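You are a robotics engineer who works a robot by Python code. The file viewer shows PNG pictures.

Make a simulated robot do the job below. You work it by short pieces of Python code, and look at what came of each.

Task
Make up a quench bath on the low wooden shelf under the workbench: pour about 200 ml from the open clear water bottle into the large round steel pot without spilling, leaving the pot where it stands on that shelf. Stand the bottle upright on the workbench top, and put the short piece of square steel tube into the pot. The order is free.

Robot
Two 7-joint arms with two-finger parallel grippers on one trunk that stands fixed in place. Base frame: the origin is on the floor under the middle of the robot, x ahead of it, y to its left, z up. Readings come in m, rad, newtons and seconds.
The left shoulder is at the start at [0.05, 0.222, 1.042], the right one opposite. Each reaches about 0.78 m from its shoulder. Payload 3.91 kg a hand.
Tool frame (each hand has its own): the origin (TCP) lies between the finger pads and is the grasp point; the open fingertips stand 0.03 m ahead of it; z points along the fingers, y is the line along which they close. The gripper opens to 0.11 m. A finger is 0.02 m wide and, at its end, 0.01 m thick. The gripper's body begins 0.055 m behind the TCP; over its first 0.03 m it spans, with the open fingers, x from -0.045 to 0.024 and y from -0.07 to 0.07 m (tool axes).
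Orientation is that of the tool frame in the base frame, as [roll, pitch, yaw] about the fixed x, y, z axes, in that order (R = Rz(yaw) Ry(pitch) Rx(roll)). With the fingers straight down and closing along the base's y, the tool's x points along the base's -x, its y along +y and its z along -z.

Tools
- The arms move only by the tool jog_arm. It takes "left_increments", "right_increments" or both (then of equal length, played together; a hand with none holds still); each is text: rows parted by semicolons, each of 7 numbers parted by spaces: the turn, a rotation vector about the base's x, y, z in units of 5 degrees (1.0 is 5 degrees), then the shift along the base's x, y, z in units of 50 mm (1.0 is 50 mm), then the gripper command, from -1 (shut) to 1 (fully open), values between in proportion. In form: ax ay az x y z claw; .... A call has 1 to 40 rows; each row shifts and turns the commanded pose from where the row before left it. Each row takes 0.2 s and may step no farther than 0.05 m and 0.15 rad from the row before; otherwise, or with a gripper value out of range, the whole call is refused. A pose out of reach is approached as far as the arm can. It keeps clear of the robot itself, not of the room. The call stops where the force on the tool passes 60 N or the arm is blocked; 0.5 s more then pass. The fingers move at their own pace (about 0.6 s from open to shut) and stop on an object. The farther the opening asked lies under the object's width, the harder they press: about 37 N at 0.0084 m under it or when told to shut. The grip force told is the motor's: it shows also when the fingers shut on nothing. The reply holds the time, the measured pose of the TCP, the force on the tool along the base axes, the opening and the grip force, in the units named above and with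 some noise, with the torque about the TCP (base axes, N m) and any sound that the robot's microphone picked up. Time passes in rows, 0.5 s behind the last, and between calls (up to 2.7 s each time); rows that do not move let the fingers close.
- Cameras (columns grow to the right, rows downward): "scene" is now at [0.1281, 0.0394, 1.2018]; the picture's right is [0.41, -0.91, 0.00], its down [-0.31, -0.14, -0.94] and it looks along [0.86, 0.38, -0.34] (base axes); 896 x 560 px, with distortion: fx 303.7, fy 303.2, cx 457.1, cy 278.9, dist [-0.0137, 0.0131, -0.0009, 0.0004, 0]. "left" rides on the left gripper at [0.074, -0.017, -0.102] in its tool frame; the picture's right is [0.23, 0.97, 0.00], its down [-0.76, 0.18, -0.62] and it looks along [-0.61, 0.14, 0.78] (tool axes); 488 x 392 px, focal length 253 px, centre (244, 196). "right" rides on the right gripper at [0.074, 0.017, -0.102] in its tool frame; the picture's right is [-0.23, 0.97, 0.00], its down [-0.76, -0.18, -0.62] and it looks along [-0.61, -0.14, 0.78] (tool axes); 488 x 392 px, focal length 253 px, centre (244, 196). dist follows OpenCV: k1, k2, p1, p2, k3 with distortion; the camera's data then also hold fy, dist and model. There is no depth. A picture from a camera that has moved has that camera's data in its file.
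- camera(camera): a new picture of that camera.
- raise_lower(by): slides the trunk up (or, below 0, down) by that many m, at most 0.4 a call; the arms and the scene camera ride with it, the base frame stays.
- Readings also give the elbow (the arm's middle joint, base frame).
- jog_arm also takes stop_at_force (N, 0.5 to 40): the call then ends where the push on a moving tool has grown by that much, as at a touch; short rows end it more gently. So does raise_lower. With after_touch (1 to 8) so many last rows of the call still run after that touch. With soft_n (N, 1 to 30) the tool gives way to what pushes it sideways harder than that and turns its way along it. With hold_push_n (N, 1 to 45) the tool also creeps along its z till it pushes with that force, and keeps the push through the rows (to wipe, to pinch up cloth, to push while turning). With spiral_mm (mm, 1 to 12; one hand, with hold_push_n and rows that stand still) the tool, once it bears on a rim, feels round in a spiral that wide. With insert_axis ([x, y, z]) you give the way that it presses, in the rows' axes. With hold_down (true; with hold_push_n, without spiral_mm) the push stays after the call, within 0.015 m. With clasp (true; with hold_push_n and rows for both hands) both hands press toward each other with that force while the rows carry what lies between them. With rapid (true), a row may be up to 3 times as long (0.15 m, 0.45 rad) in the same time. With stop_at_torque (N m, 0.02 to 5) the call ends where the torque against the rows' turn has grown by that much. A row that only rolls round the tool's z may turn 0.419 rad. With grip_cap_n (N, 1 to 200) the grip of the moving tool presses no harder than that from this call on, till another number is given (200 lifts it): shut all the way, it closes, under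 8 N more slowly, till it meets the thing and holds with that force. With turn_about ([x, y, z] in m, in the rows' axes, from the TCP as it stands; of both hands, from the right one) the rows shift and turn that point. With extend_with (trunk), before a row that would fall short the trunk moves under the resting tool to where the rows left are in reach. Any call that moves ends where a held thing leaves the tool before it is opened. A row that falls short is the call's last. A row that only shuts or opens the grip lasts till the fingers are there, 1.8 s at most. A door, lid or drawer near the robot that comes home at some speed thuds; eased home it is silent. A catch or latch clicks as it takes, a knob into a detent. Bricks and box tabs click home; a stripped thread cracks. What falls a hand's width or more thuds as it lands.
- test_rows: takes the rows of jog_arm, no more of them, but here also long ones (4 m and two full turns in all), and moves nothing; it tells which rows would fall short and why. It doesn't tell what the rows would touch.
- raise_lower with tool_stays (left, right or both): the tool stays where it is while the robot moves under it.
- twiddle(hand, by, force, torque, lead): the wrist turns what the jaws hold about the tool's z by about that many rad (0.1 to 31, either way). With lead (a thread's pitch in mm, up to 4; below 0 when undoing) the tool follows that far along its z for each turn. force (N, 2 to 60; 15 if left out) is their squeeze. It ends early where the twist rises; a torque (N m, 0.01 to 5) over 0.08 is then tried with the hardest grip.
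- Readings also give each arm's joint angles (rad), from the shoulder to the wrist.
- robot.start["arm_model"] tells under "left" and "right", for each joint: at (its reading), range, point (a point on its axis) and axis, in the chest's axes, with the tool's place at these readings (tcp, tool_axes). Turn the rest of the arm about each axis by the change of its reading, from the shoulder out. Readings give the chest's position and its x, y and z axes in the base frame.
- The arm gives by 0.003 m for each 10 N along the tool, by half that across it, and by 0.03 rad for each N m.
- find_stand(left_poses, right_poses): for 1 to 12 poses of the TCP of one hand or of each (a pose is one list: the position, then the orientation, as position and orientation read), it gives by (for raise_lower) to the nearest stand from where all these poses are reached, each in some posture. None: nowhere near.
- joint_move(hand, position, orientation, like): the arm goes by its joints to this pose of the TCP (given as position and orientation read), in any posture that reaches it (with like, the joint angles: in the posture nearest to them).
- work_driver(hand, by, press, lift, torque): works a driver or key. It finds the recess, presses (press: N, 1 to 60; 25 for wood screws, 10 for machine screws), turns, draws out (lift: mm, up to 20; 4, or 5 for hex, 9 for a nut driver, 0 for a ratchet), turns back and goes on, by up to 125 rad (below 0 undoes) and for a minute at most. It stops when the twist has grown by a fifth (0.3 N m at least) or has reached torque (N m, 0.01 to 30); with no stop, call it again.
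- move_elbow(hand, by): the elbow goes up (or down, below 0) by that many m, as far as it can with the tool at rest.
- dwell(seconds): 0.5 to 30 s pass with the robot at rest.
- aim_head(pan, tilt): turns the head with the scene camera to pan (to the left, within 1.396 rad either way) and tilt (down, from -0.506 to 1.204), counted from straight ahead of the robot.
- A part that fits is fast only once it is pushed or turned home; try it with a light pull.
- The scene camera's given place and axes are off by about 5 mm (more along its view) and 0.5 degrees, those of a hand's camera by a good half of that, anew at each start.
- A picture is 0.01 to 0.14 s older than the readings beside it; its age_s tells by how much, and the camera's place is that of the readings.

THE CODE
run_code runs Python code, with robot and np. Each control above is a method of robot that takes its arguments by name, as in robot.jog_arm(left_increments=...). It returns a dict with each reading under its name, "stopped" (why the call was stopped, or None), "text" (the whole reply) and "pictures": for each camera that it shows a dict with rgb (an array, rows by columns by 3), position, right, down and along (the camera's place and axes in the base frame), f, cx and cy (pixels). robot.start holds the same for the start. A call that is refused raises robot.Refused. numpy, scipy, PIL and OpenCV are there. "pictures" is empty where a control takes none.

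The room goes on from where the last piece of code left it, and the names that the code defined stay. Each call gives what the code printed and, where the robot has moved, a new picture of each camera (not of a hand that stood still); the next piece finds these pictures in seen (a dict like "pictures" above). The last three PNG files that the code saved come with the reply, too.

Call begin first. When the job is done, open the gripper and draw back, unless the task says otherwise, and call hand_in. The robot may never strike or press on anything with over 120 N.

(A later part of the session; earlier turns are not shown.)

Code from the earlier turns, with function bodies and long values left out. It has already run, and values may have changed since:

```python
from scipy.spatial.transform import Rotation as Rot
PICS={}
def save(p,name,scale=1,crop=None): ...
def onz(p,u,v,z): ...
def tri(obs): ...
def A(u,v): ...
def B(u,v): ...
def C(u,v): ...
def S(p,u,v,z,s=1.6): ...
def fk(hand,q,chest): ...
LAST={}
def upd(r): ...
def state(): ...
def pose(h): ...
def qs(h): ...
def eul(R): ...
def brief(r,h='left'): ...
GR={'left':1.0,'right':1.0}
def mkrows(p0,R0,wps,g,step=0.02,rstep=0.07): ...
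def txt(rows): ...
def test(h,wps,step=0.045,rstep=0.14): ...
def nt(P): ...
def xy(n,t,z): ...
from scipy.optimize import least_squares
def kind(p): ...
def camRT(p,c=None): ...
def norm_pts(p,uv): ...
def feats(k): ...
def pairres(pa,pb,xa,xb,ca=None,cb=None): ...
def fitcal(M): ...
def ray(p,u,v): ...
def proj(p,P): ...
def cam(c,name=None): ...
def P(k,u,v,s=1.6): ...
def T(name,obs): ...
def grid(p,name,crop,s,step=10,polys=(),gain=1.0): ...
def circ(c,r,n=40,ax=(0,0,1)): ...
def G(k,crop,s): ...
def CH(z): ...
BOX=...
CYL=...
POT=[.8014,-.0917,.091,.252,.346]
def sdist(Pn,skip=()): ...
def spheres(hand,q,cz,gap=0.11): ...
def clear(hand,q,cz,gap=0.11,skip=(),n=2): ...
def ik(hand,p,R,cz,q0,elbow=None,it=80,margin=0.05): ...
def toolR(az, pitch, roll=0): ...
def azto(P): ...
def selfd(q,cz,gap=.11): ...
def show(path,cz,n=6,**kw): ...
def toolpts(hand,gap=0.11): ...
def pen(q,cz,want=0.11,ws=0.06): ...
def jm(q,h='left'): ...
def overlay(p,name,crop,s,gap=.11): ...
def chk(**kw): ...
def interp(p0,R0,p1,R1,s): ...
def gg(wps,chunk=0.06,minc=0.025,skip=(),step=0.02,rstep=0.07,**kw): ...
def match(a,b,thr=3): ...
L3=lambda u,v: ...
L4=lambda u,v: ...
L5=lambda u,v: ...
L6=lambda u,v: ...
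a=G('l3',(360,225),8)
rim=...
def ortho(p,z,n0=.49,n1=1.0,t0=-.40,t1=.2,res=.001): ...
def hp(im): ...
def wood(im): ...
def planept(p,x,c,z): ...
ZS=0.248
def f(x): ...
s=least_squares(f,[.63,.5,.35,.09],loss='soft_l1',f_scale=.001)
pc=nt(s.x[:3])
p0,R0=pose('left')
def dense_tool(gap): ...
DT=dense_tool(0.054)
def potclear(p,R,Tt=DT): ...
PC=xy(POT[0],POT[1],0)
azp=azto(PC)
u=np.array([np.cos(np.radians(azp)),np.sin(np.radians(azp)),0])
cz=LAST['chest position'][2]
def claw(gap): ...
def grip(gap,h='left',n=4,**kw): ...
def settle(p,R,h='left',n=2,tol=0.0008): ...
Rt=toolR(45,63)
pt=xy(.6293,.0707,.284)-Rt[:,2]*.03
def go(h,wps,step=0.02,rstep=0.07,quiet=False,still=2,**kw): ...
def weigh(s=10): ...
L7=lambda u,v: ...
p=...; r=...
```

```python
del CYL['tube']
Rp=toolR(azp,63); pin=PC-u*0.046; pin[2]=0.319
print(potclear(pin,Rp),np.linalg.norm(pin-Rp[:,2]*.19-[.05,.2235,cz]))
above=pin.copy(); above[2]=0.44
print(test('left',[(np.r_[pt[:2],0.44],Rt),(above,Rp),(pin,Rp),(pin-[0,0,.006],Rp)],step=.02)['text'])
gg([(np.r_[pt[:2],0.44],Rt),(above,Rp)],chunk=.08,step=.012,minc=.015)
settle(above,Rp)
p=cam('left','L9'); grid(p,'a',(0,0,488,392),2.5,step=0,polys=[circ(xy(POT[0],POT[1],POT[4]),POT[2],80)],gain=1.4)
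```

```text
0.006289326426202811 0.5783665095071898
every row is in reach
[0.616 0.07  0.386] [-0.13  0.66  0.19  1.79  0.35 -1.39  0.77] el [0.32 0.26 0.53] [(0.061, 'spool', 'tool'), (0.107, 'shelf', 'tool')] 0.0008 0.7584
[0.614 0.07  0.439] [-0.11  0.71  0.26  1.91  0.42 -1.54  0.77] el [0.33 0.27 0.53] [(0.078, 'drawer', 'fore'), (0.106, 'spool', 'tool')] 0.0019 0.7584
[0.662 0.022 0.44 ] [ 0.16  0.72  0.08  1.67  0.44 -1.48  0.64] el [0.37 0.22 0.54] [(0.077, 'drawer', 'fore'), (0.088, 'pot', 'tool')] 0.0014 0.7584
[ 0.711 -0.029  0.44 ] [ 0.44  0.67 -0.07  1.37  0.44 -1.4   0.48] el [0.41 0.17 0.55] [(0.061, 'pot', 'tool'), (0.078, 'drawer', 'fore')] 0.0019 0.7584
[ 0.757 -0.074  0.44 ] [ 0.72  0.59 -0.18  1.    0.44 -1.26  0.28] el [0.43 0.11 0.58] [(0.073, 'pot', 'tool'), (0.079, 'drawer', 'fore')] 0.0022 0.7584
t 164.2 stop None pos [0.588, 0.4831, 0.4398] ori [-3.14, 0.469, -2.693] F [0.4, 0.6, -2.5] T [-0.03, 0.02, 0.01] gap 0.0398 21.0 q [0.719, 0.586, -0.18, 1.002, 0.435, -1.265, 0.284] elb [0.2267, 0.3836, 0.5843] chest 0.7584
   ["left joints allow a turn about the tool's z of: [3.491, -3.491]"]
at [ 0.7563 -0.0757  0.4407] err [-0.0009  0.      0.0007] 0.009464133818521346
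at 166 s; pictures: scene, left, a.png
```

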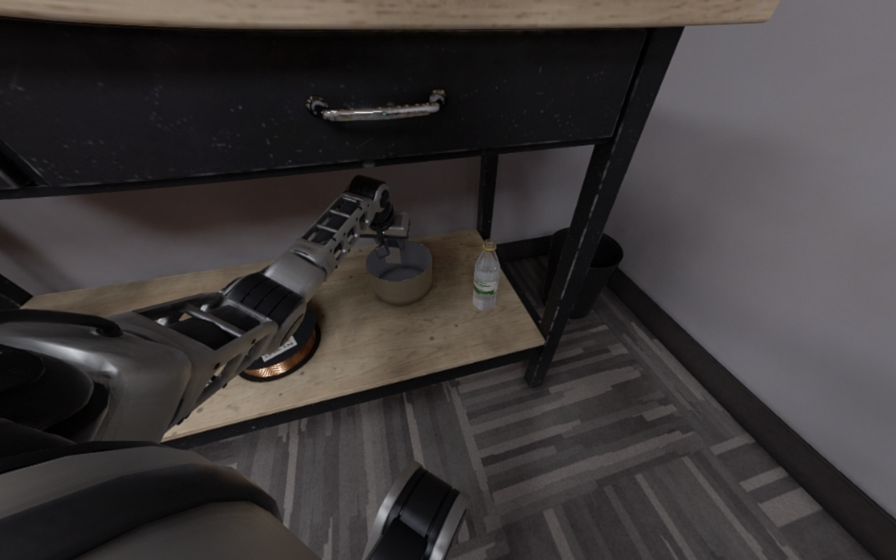

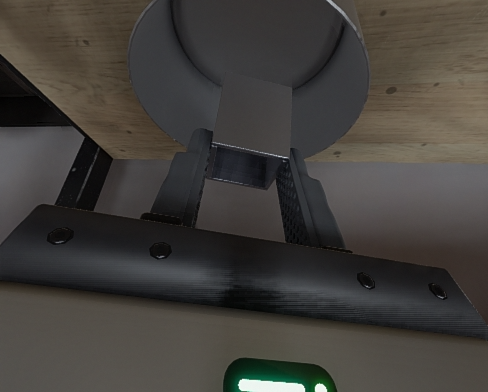

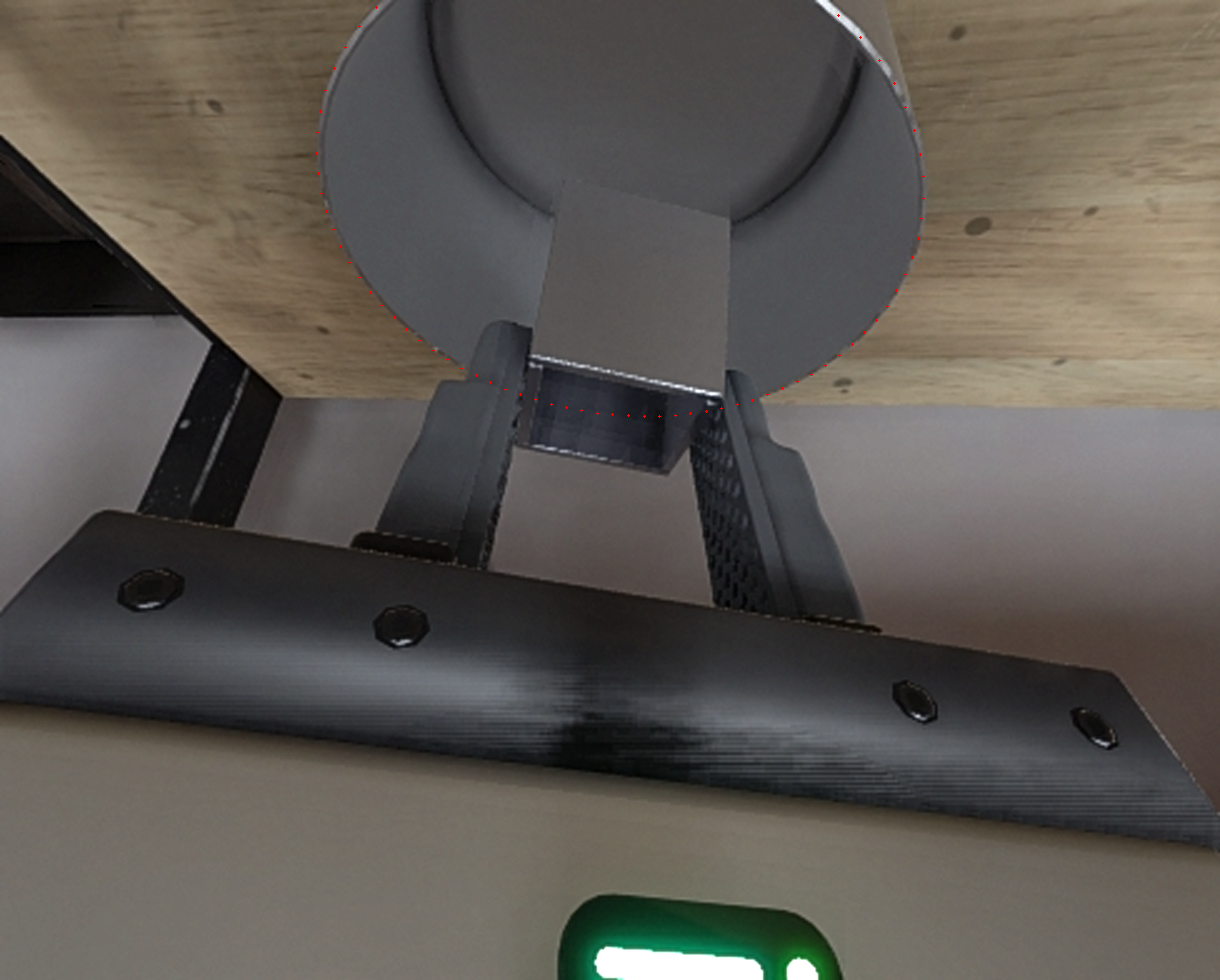

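```python
pin=PC-u*0.043; pin[2]=0.319
print(potclear(pin,Rp),potclear(pin-[0,0,.004],Rp))
for z in (0.39,0.345):
    r=go('left',[(np.r_[pin[:2],z],Rp)],step=.006,stop_at_force=4); print(potclear(*pose('left')))
    if r['stopped']: break
if not r['stopped']:
    r=go('left',[(np.r_[pin[:2],.325],Rp)],step=.003,stop_at_force=3); print(potclear(*pose('left')),pose('left')[0]-pin)
p=cam('left','L10'); grid(p,'a',(0,0,488,392),2.5,step=0,polys=[circ(xy(POT[0],POT[1],POT[4]),POT[2],80)],gain=1.4)
```

```text
0.008741781325180772 0.005218789569035556
t 168.2 stop None pos [0.5924, 0.4822, 0.3906] ori [-3.141, 0.468, -2.69] F [0.2, -0.6, -1.7] T [-0.06, 0.0, 0.0] gap 0.0398 21.2 q [0.73, 0.538, -0.194, 0.829, 0.415, -1.11, 0.251] elb [0.2342, 0.3727, 0.5805] chest 0.7584
   ["left joints allow a turn about the tool's z of: [3.491, -3.316]"]
0.03911284589324198
t 170.7 stop None pos [0.5911, 0.4814, 0.3433] ori [-3.141, 0.468, -2.69] F [-1.2, -0.3, -1.0] T [-0.03, 0.05, -0.04] gap 0.0398 21.2 q [0.757, 0.485, -0.204, 0.627, 0.405, -0.944, 0.208] elb [0.2453, 0.3577, 0.5799] chest 0.7584
   ["left joints allow a turn about the tool's z of: [3.316, -3.142]"]
0.017133122802679576
t 173.0 stop None pos [0.5926, 0.4839, 0.3273] ori [3.141, 0.477, -2.7] F [0.0, 0.8, -2.1] T [-0.01, -0.04, -0.02] gap 0.0398 21.5 q [0.805, 0.461, -0.208, 0.48, 0.412, -0.841, 0.15] elb [0.258, 0.3504, 0.5838] chest 0.7584
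   ["left joints allow a turn about the tool's z of: [3.316, -3.142]"]
0.012422342288615667 [0.0007 0.0014 0.0083]
at 173 s; pictures: scene, left, a.png
```

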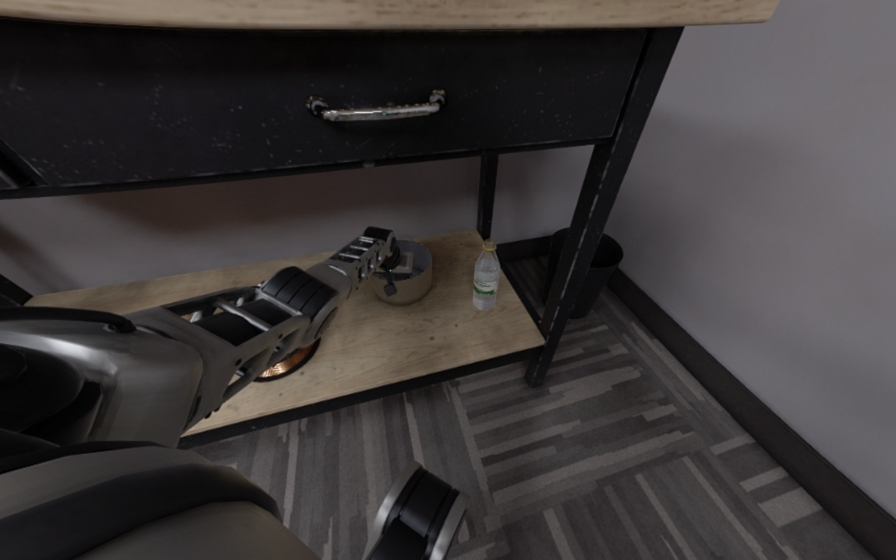

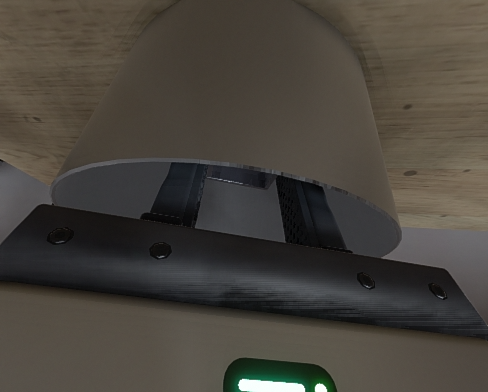

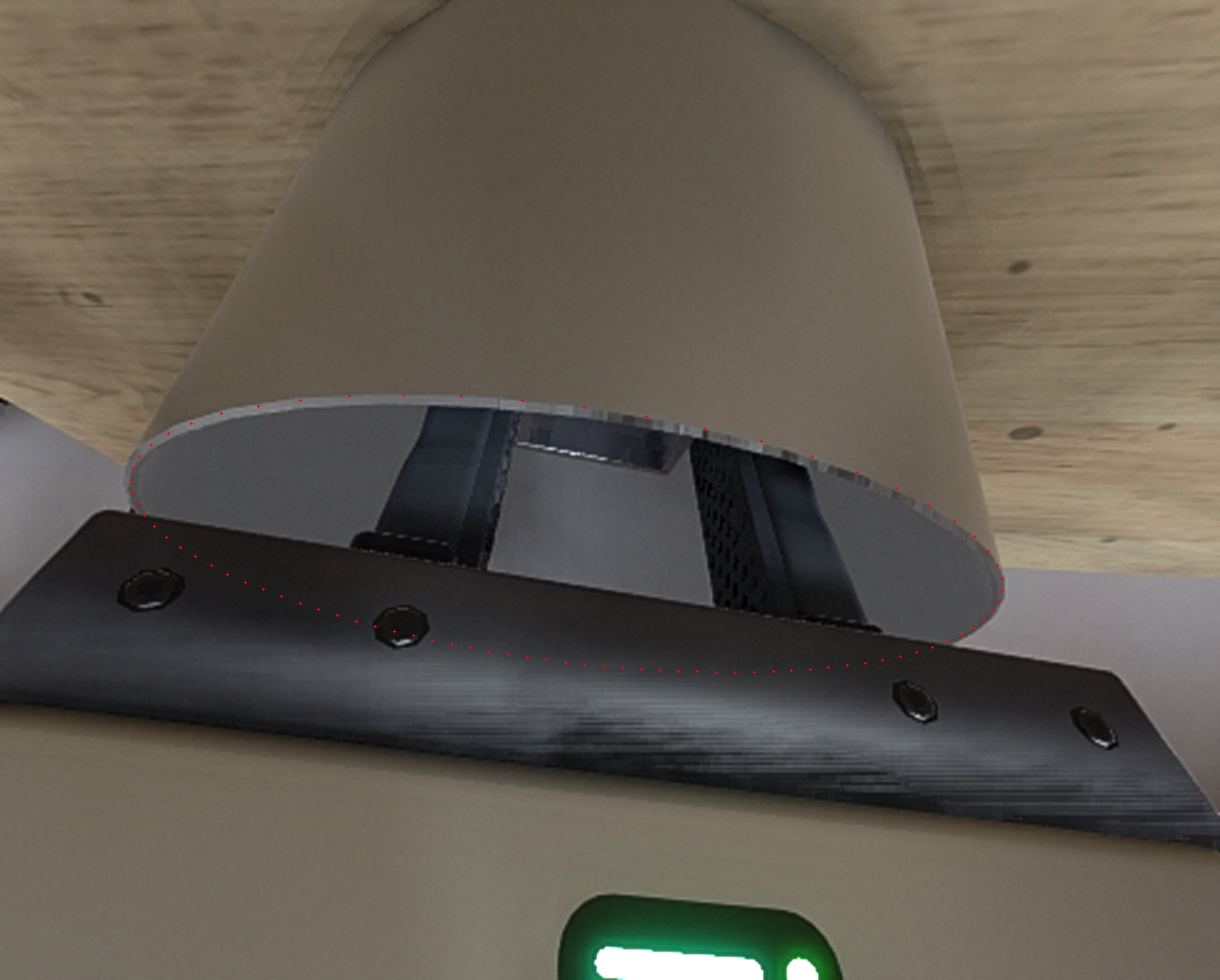

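```python
def rel(d,n,h='left',rv=(0,0,0),still=0,**kw):
    row=list(np.array(rv)/n/np.radians(5))+list(np.array(d)/n/.05)+[GR[h]]
    r=upd(robot.jog_arm(**{h+'_increments':txt([row]*n+[[0]*6+[GR[h]]]*still)},**kw)); brief(r,h); return r
r=rel([0,0,-.009],6,stop_at_force=2.5); print(potclear(*pose('left'))); w=weigh(2)
if w>1.2 and not r['stopped']:
    r=rel([0,0,-.004],4,stop_at_force=2.5); print(potclear(*pose('left'))); w=weigh(2)
```

```text
t 174.7 stop None pos [0.5916, 0.485, 0.3173] ori [-3.141, 0.475, -2.699] F [-1.2, -0.6, -1.8] T [-0.03, 0.05, -0.04] gap 0.0398 20.8 q [0.838, 0.443, -0.208, 0.387, 0.415, -0.785, 0.122] elb [0.2635, 0.3461, 0.5908] chest 0.7584
   ["left joints allow a turn about the tool's z of: [3.142, -2.967]"]
0.007322294228718954
mean F [0.12, 0.03, -1.66] gap 0.0398 21.1
t 178.3 stop stopped in row 4 (left hand): the force on the tool changed by as much as was asked; the commanded pose now lies on the row's line, as far along as the tool got pos [0.5931, 0.4813, 0.3154] ori [-3.141, 0.476, -2.703] F [0.6, -0.2, -0.6] T [-0.02, 0.01, 0.01] gap 0.0398 21.3 q [0.853, 0.436, -0.209, 0.353, 0.414, -0.766, 0.115] elb [0.2647, 0.3425, 0.5971] chest 0.7584
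   ["left joints allow a turn about the tool's z of: [3.142, -2.967]", "stopped in row 4 (left hand): the force on the tool changed by as much as was asked; the commanded pose now lies on the row's line, as far along as the tool got"]
0.005387866525916359
mean F [0.21, -0.36, 0.14] gap 0.0398 21.6
at 180 s; pictures: scene, left
```

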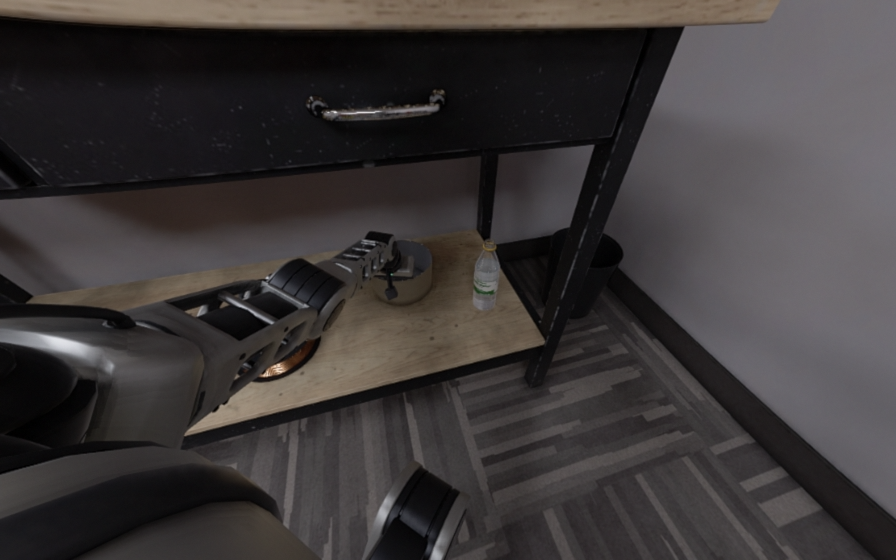

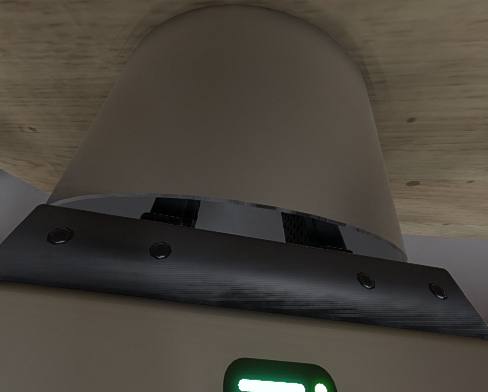

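```python
grip(0.052,n=4)
r=rel([0,0,.035],9,stop_at_force=4)
if not r['stopped']: r=rel([0,0,.075],8,still=2)
weigh(2)
p=cam('left','L11'); grid(p,'a',(0,0,488,392),2.5,step=0,polys=[circ(xy(POT[0],POT[1],POT[4]),POT[2],80)],gain=1.4)
```

```text
t 181.4 stop None pos [0.5929, 0.4815, 0.3153] ori [-3.141, 0.476, -2.699] F [0.0, -0.4, 0.1] T [-0.02, 0.01, -0.03] gap 0.0516 0.0 q [0.853, 0.436, -0.209, 0.354, 0.414, -0.766, 0.113] elb [0.2647, 0.3425, 0.5971] chest 0.7584
   ["left joints allow a turn about the tool's z of: [3.142, -2.967]"]
t 183.6 stop None pos [0.5907, 0.4846, 0.3502] ori [-3.141, 0.476, -2.699] F [0.2, 0.4, 0.2] T [0.02, 0.0, 0.0] gap 0.0516 0.0 q [0.744, 0.496, -0.195, 0.663, 0.408, -0.958, 0.201] elb [0.2458, 0.3594, 0.5794] chest 0.7584
   ["left joints allow a turn about the tool's z of: [3.316, -3.142]"]
t 185.6 stop None pos [0.5933, 0.4847, 0.4254] ori [-3.141, 0.476, -2.699] F [-0.1, 0.4, 0.5] T [0.02, -0.01, -0.01] gap 0.0516 0.0 q [0.731, 0.565, -0.171, 0.934, 0.419, -1.206, 0.251] elb [0.2346, 0.3814, 0.5832] chest 0.7584
   ["left joints allow a turn about the tool's z of: [3.491, -3.491]"]
mean F [0.1, 0.13, -0.06] gap 0.0516 0.0
at 188 s; pictures: scene, left, a.png
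```

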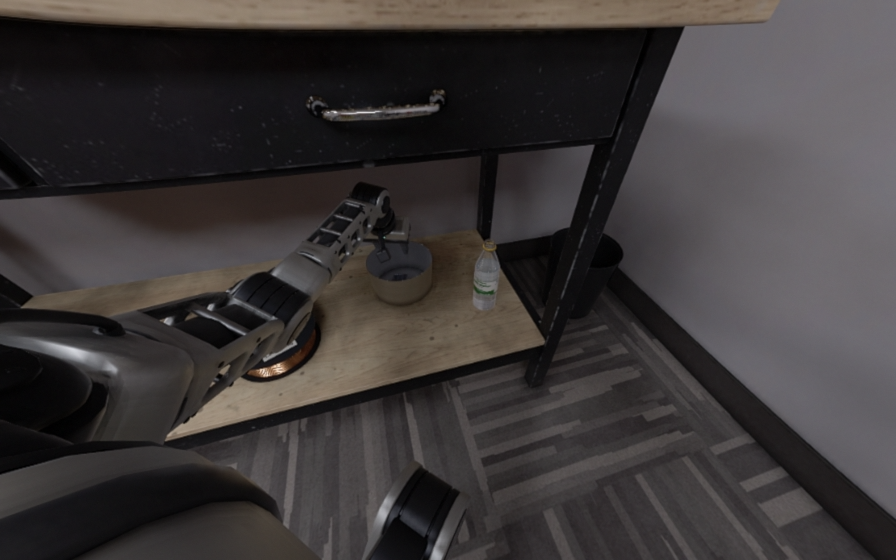

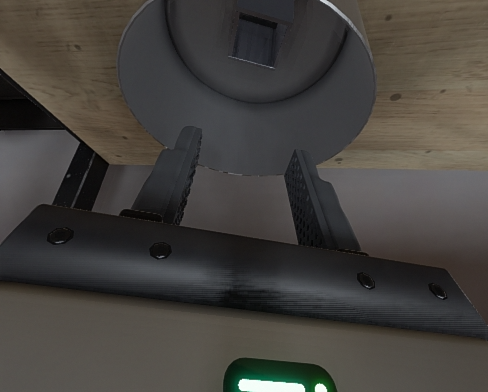

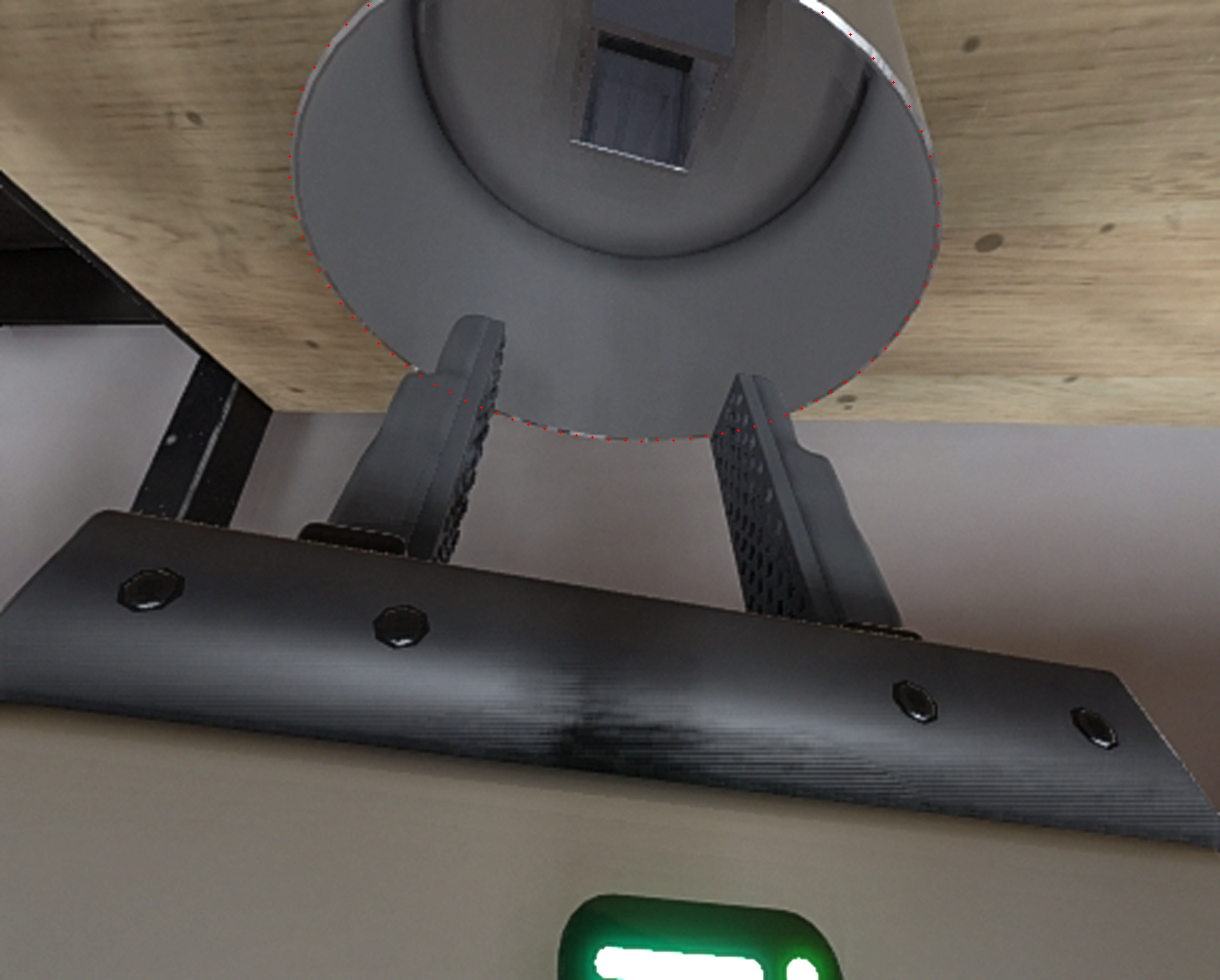

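```python
grip(0.11)
gg([(xy(.66,-.11,.46),toolR(10,55)),(xy(.585,-.20,.44),toolR(0,42))],chunk=.08); cam('left','B1')
gg([(xy(.56,-.20,.39),toolR(0,30))],chunk=.08); cam('left','B2')
cam('scene','b2')
grid(PICS['B1'],'a',(100,0,400,250),4.5,step=20,gain=1.3); grid(PICS['B2'],'b',(100,0,400,250),4.5,step=20,gain=1.3)
grid(PICS['b2'],'c',(450,225,530,320),11,gain=1.3)
```

```text
t 189.0 stop None pos [0.5922, 0.4858, 0.4244] ori [-3.141, 0.476, -2.699] F [-0.7, 0.3, 0.8] T [0.01, 0.01, -0.01] gap 0.1097 0.0 q [0.73, 0.564, -0.171, 0.932, 0.419, -1.206, 0.251] elb [0.2346, 0.3814, 0.5832] chest 0.7584
   ["left joints allow a turn about the tool's z of: [3.491, -3.491]"]
[ 0.711 -0.092  0.443] [ 0.52  0.6  -0.14  1.32  0.46 -1.29  0.28] el [0.41 0.14 0.55] [(0.066, 'pot', 'tool'), (0.081, 'drawer', 'fore')] 0.0008 0.7584
[ 0.659 -0.112  0.461] [ 0.39  0.61 -0.13  1.6   0.48 -1.32  0.3 ] el [0.39 0.16 0.54] [(0.069, 'drawer', 'fore'), (0.085, 'pot', 'tool')] 0.0025 0.7584
[ 0.62  -0.157  0.452] [ 0.32  0.54 -0.19  1.68  0.38 -1.18  0.32] el [0.37 0.15 0.52] [(0.065, 'bottle', 'tool'), (0.084, 'pot', 'tool')] 0.0021 0.7584
[ 0.585 -0.199  0.438] [ 0.27  0.45 -0.26  1.71  0.26 -1.05  0.34] el [0.35 0.15 0.5 ] [(0.071, 'bottle', 'tool'), (0.104, 'pot', 'tool')] 0.0018 0.7584
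t 193.4 stop None pos [0.5546, 0.2729, 0.4384] ori [-3.141, 0.837, -3.14] F [-0.1, 0.7, -0.5] T [0.01, 0.03, 0.01] gap 0.1097 0.1 q [0.274, 0.454, -0.26, 1.709, 0.257, -1.049, 0.342] elb [0.1412, 0.3502, 0.5045] chest 0.7584
   ["left joints allow a turn about the tool's z of: [5.061, -0.524]"]
[ 0.562 -0.2    0.389] [ 0.08  0.35 -0.24  1.66  0.   -0.66  0.42] el [0.29 0.16 0.48] [(0.092, 'bottle', 'tool'), (0.096, 'shelf', 'tool')] 0.0021 0.7584
t 194.7 stop None pos [0.5385, 0.2561, 0.3892] ori [-3.135, 1.041, -3.138] F [0.5, 0.1, 0.0] T [0.03, -0.02, 0.0] gap 0.1097 0.0 q [0.082, 0.354, -0.236, 1.658, 0.005, -0.656, 0.421] elb [0.095, 0.3208, 0.4813] chest 0.7584
   ["left joints allow a turn about the tool's z of: [5.411, 0.0]"]
at 195 s; pictures: scene, left, a.png, b.png, c.png
```

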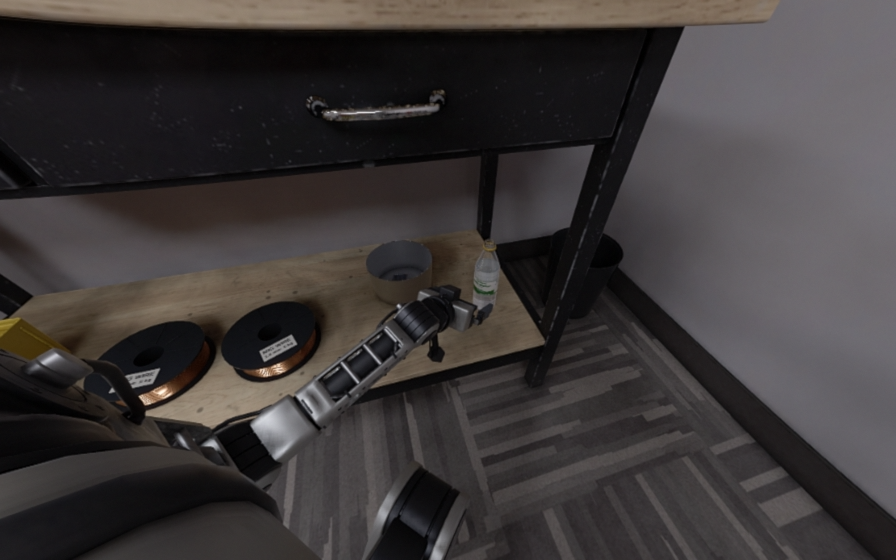

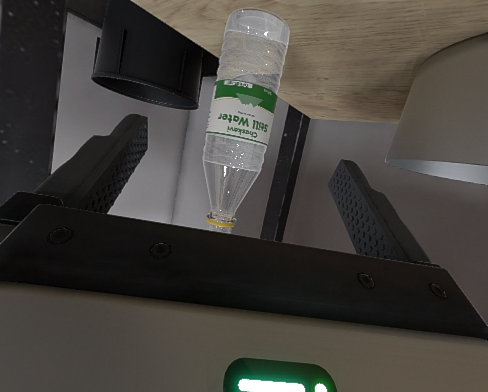

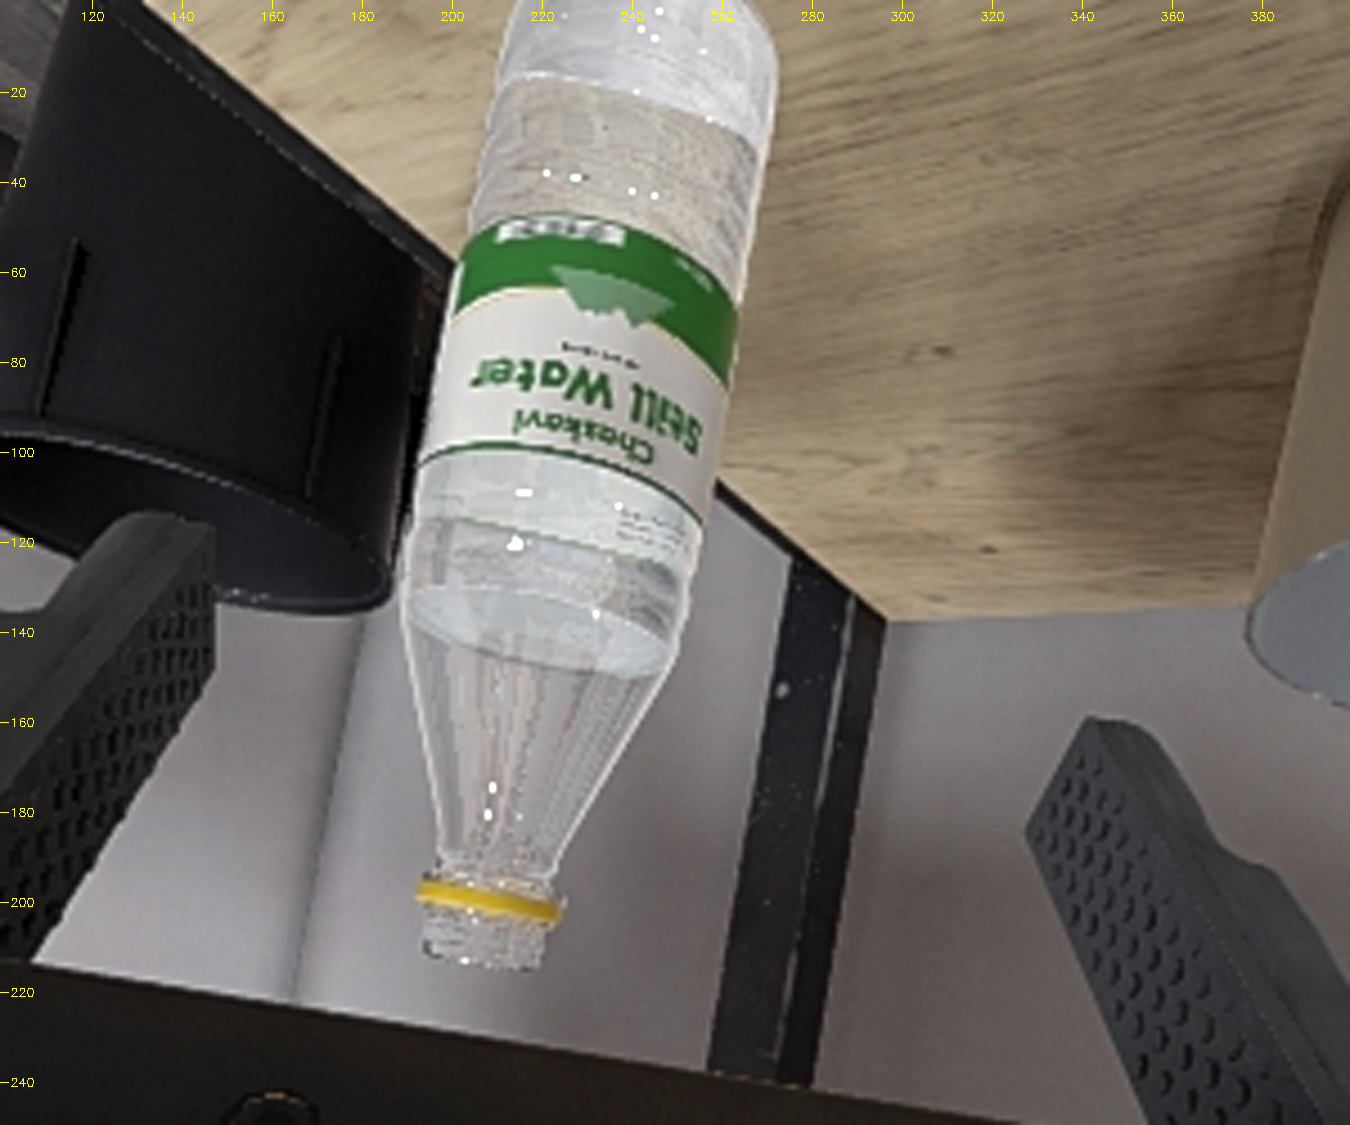

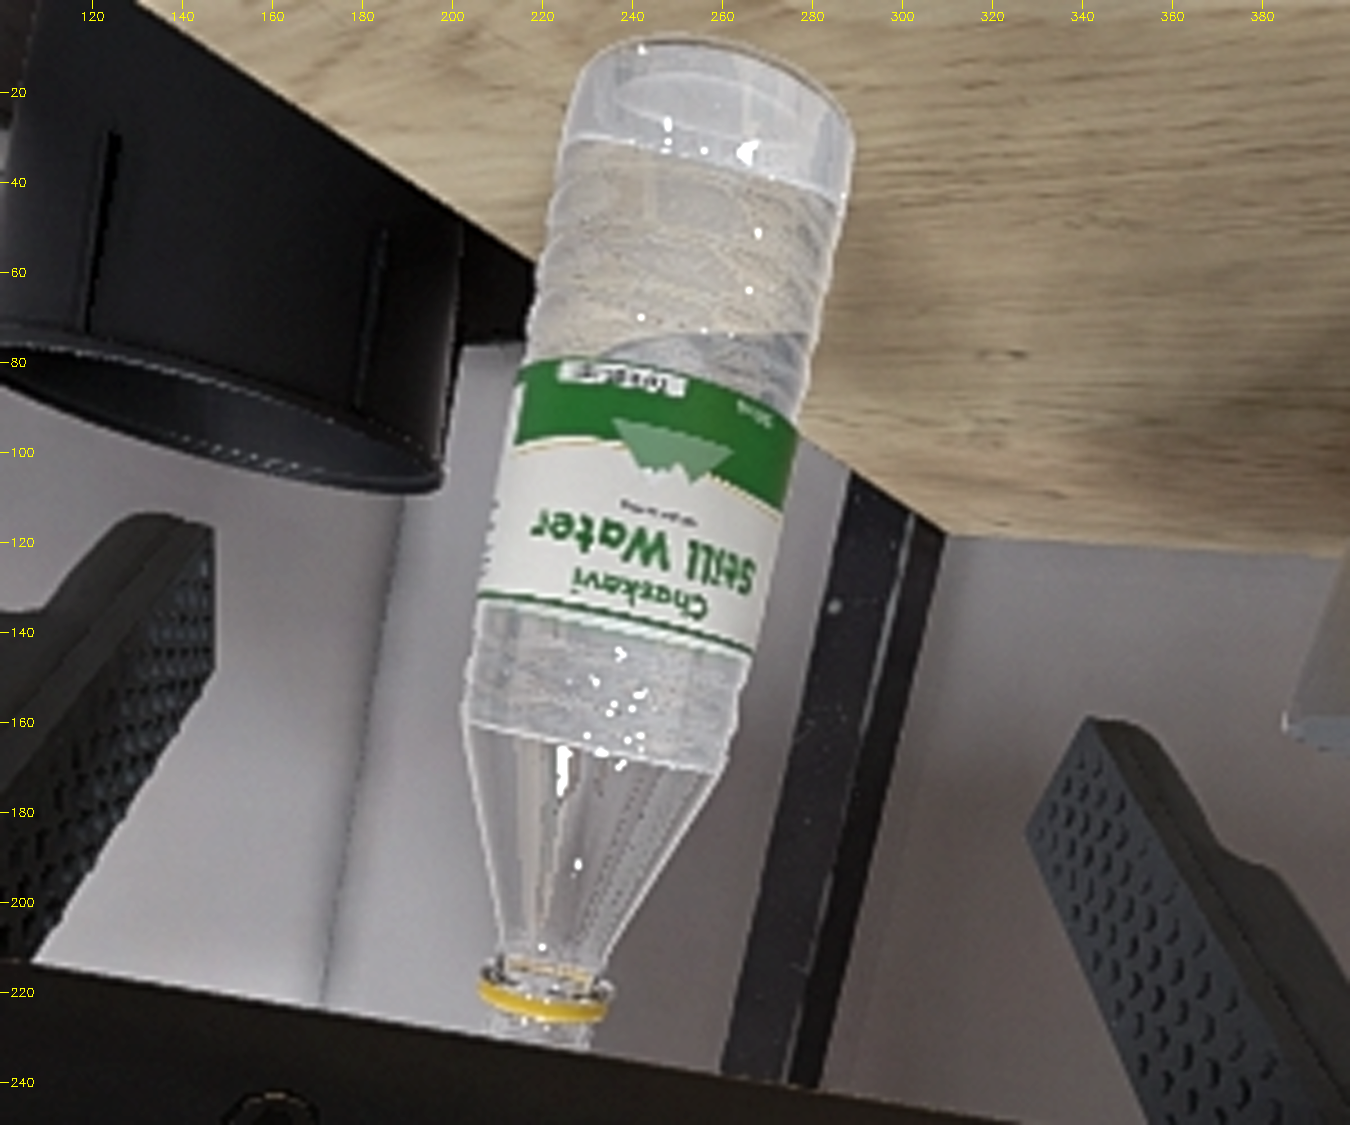

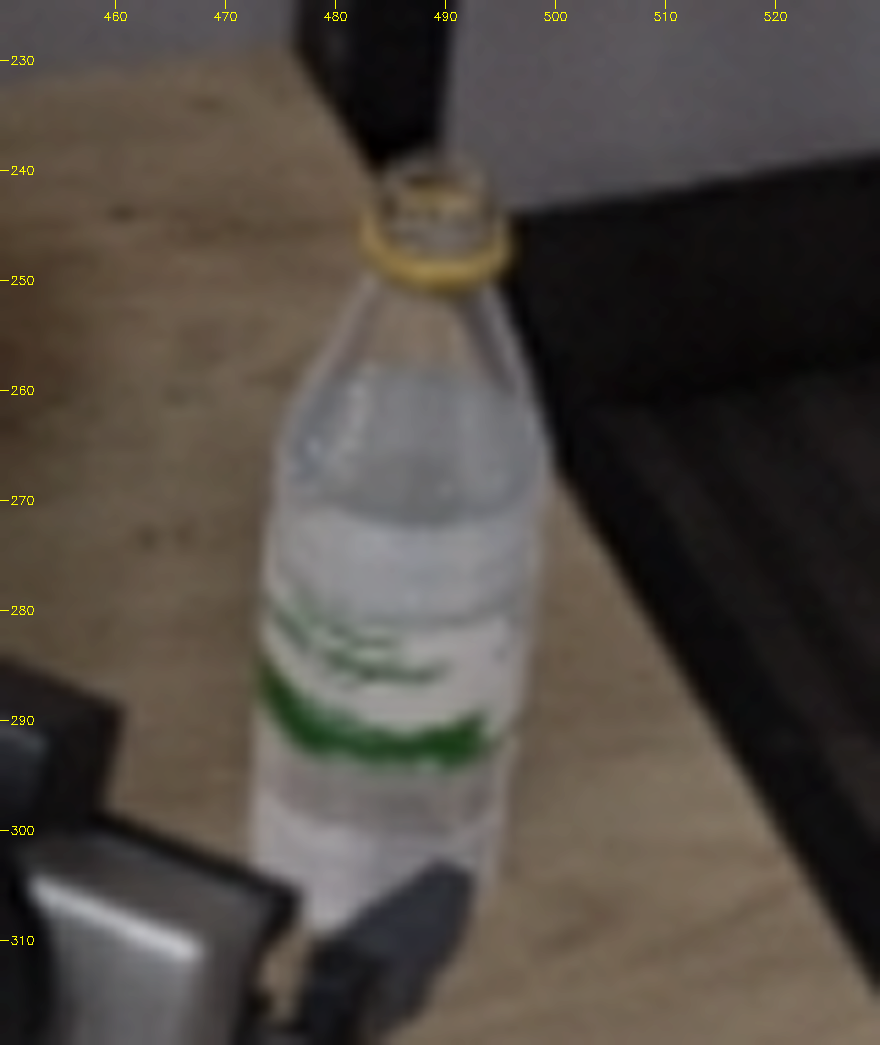

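```python
g1=G('B1',(100,0),4.5); g2=G('B2',(100,0),4.5); g3=G('b2',(450,225),11)
ring=T('ring',[g1(489,902),g2(546,994),g3(437,240),A(755,283),B(720,245),a(1208,272)])
def axr(o,c):
    p,d=ray(*o); s_=((c[:2]-p[:2])@d[:2])/(d[:2]@d[:2]); X=p+d*s_; return np.linalg.norm(X[:2]-c[:2]),X[2]
body=[g1(455,285),g1(418,465),g1(740,315),g1(704,520),g2(517,378),g2(477,597),g2(798,428),g2(753,655),g3(262,620),g3(535,620)]
s=least_squares(lambda x:[axr(o,x)[0]-x[2] for o in body],[ring[0],ring[1],.032]); print(s.x,nt(np.r_[s.x[:2],0]),s.fun); BC=s.x[:2].copy()
for nme,Ls_ in dict(base=[g2(580,72),g2(852,125)],low=[g2(560,140),g2(848,205)],mid=[g2(535,270),g2(822,320)],sh0=[g2(461,708),g2(735,735),g1(401,600),g1(686,625)],wat=[g2(466,722),g2(724,772),g1(406,615),g1(672,665)],cone=[g2(484,840),g2(665,860),g1(420,740),g1(612,770)],neck=[g2(501,950),g2(606,965),g1(440,858),g1(557,868)],ring=[g1(416,890),g1(562,912)],top=[g1(421,950),g1(541,968)]).items():
    print(nme,[tuple(np.round(np.array(axr(o,BC))-[0,ZS],4).tolist()) for o in Ls_])
print('label',[round(axr(o,BC)[1]-ZS,4) for o in body])
```

```text
ring [0.6813 0.2571 0.4456] nt [ 0.6635 -0.3     0.4456] [0.0021 0.0014 0.0009 0.0007 0.002  0.0011]
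[0.6882 0.2588 0.0328] [ 0.6696 -0.3036  0.    ] [-0.0006 -0.0002  0.0004  0.0003  0.0003  0.0004 -0.0009 -0.0002  0.0004  0.    ]
base [(0.0315, -0.005), (0.0296, -0.0081)]
low [(0.0331, 0.0095), (0.0324, 0.0084)]
mid [(0.0335, 0.037), (0.0321, 0.0332)]
sh0 [(0.0324, 0.1349), (0.0325, 0.1282), (0.0308, 0.1359), (0.0332, 0.128)]
wat [(0.0307, 0.1379), (0.0317, 0.1372), (0.0291, 0.1389), (0.0317, 0.1377)]
cone [(0.0215, 0.1647), (0.0222, 0.1609), (0.0211, 0.1655), (0.0223, 0.1638)]
neck [(0.0126, 0.1906), (0.0133, 0.1893), (0.012, 0.1904), (0.014, 0.1879)]
ring [(0.0159, 0.1984), (0.0169, 0.1975)]
top [(0.0124, 0.2113), (0.0144, 0.2107)]
label [np.float64(0.0628), np.float64(0.1054), np.float64(0.0532), np.float64(0.103), np.float64(0.0602), np.float64(0.1093), np.float64(0.0571), np.float64(0.1091), np.float64(0.0752), np.float64(0.0842)]
at 195 s; pictures: none, as the robot has not moved
```

```python
BC=np.array([0.684,0.258]); HB=0.213
PZ=[0,.006,.133,.190,HB]; PR=[.027,.032,.032,.013,.013]
def Vret(th,wall=.0005):
    z=np.linspace(.003,HB,1000); r_=np.interp(z,PZ,PR)-wall; rm=0.011; th=np.radians(th)
    h=np.clip((-rm+(HB-z)/np.tan(th))/r_,-1,1)
    return float(np.sum(r_**2*(np.pi/2+np.arcsin(h)+h*np.sqrt(1-h*h)))*(z[1]-z[0])*1e6)
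z_=np.linspace(.003,.138,500); print('V0',np.sum(np.pi*(np.interp(z_,PZ,PR)-.0005)**2)*(z_[1]-z_[0])*1e6)
print([(t,round(Vret(t))) for t in [50,55,60,65,68,70,72,74,76,78,80,81,82,83,84,85,86,88,90]])
PSI=20; HG=0.096
pg=np.r_[BC,ZS+HG]; azb=azto(pg); Rg=toolR(azb,PSI); print(azb,np.linalg.norm(pg-Rg[:,2]*.19-[.05,.2235,cz]))
q,e=ik('left',pg,Rg,cz,qs('left')); print(q,e,clear('left',q,cz,skip=('bottle',)))
ub=np.array([np.cos(np.radians(azb)),np.sin(np.radians(azb)),0])
print(test('left',[(pg-ub*.09+[0,0,.01],Rg),(pg,Rg),(pg+[0,0,.06],Rg)],step=.02)['text'])
```

```text
V0 420.03006209869176
[(50, 502), (55, 500), (60, 496), (65, 487), (68, 477), (70, 468), (72, 456), (74, 441), (76, 422), (78, 395), (80, 358), (81, 338), (82, 316), (83, 294), (84, 271), (85, 248), (86, 225), (88, 179), (90, 134)]
3.1808321096426133 0.574916763431101
[ 0.6454  0.0236  0.0795  0.5508 -0.4111  0.0274  0.376 ] 4.574977663670431e-06 [(0.02, 'shelf', 'tool'), (0.084, 'pot', 'tool')]
every row is in reach
at 195 s; pictures: scene
```

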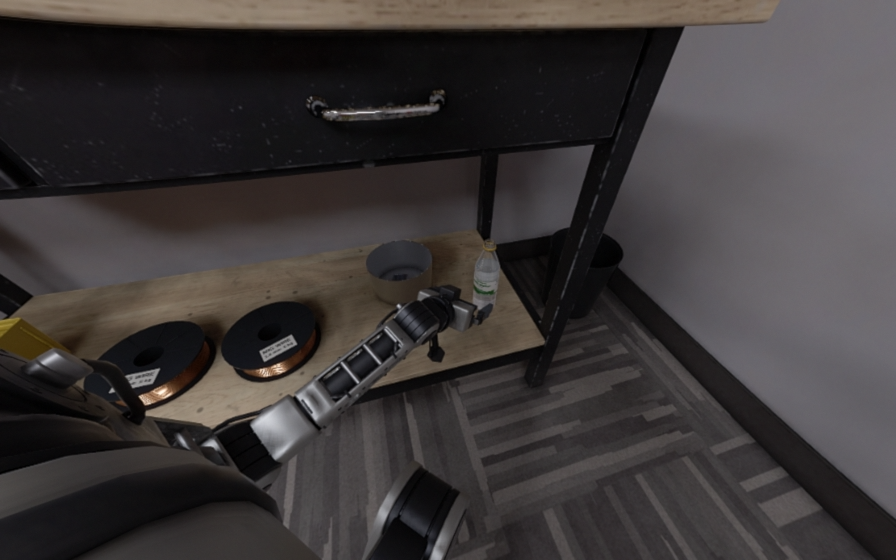

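```python
PSI=25; Rg=toolR(azb,PSI); pg=np.r_[BC,ZS+HG]-ub*.003
gg([(pg-ub*.08+[0,0,.008],Rg)],skip=('bottle',),minc=.015,step=.012); cam('left','B3')
r=go('left',[(pg-ub*.035+[0,0,.002],Rg)],step=.006,stop_at_force=3); p=cam('left','B4')
def bottle_pts(base,ax):
    return [circ(np.array(base)+np.array(ax)*z,r_,24,ax) for z,r_ in [(0,.027),(.06,.032),(.108,.032),(.138,.0305),(.198,.0165),(HB,.013)]]
grid(PICS['B3'],'a',(100,0,400,250),4.5,step=20,gain=1.3,polys=bottle_pts(np.r_[BC,ZS],[0,0,1])); grid(p,'b',(100,0,400,250),4.5,step=20,gain=1.3,polys=bottle_pts(np.r_[BC,ZS],[0,0,1]))
```

```text
t 196.0 stop stopped in row 5 (left hand): the arm was blocked (arm near the robot's body); the commanded pose is now the measured one pos [0.5617, 0.2544, 0.376] ori [3.134, 1.077, -3.127] F [-0.2, 0.7, 0.4] T [-0.02, -0.01, -0.01] gap 0.1097 0.1 q [0.148, 0.309, -0.25, 1.517, -0.073, -0.562, 0.463] elb [0.1095, 0.3077, 0.4805] chest 0.7584
   ["left joints allow a turn about the tool's z of: [5.411, 0.0]", 'stops so far: 1', "stopped in row 5 (left hand): the arm was blocked (arm near the robot's body); the commanded pose is now the measured one"]
[ 0.577 -0.217  0.376] [ 0.15  0.31 -0.25  1.52 -0.07 -0.56  0.46] el [0.3  0.14 0.48] [(0.075, 'shelf', 'tool'), (0.096, 'pot', 'tool')] 0.0098 0.7584
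t 196.0 stop stopped in row 5 (left hand): the arm was blocked (arm near the robot's body); the commanded pose is now the measured one pos [0.5617, 0.2544, 0.376] ori [3.134, 1.077, -3.127] F [-0.2, 0.7, 0.4] T [-0.02, -0.01, -0.01] gap 0.1097 0.1 q [0.148, 0.309, -0.25, 1.517, -0.073, -0.562, 0.463] elb [0.1095, 0.3077, 0.4805] chest 0.7584
   ["left joints allow a turn about the tool's z of: [5.411, 0.0]", 'stops so far: 1', "stopped in row 5 (left hand): the arm was blocked (arm near the robot's body); the commanded pose is now the measured one"]
t 200.2 stop None pos [0.6448, 0.2561, 0.3468] ori [-3.136, 1.133, -3.084] F [-0.2, 0.7, 0.3] T [0.0, -0.03, 0.0] gap 0.1097 0.1 q [0.447, 0.159, -0.215, 0.958, -0.232, -0.278, 0.513] elb [0.1957, 0.2659, 0.5006] chest 0.7586
   ["left joints allow a turn about the tool's z of: [5.585, -0.524]", 'stops so far: 1']
at 200 s; pictures: scene, left, a.png, b.png
```

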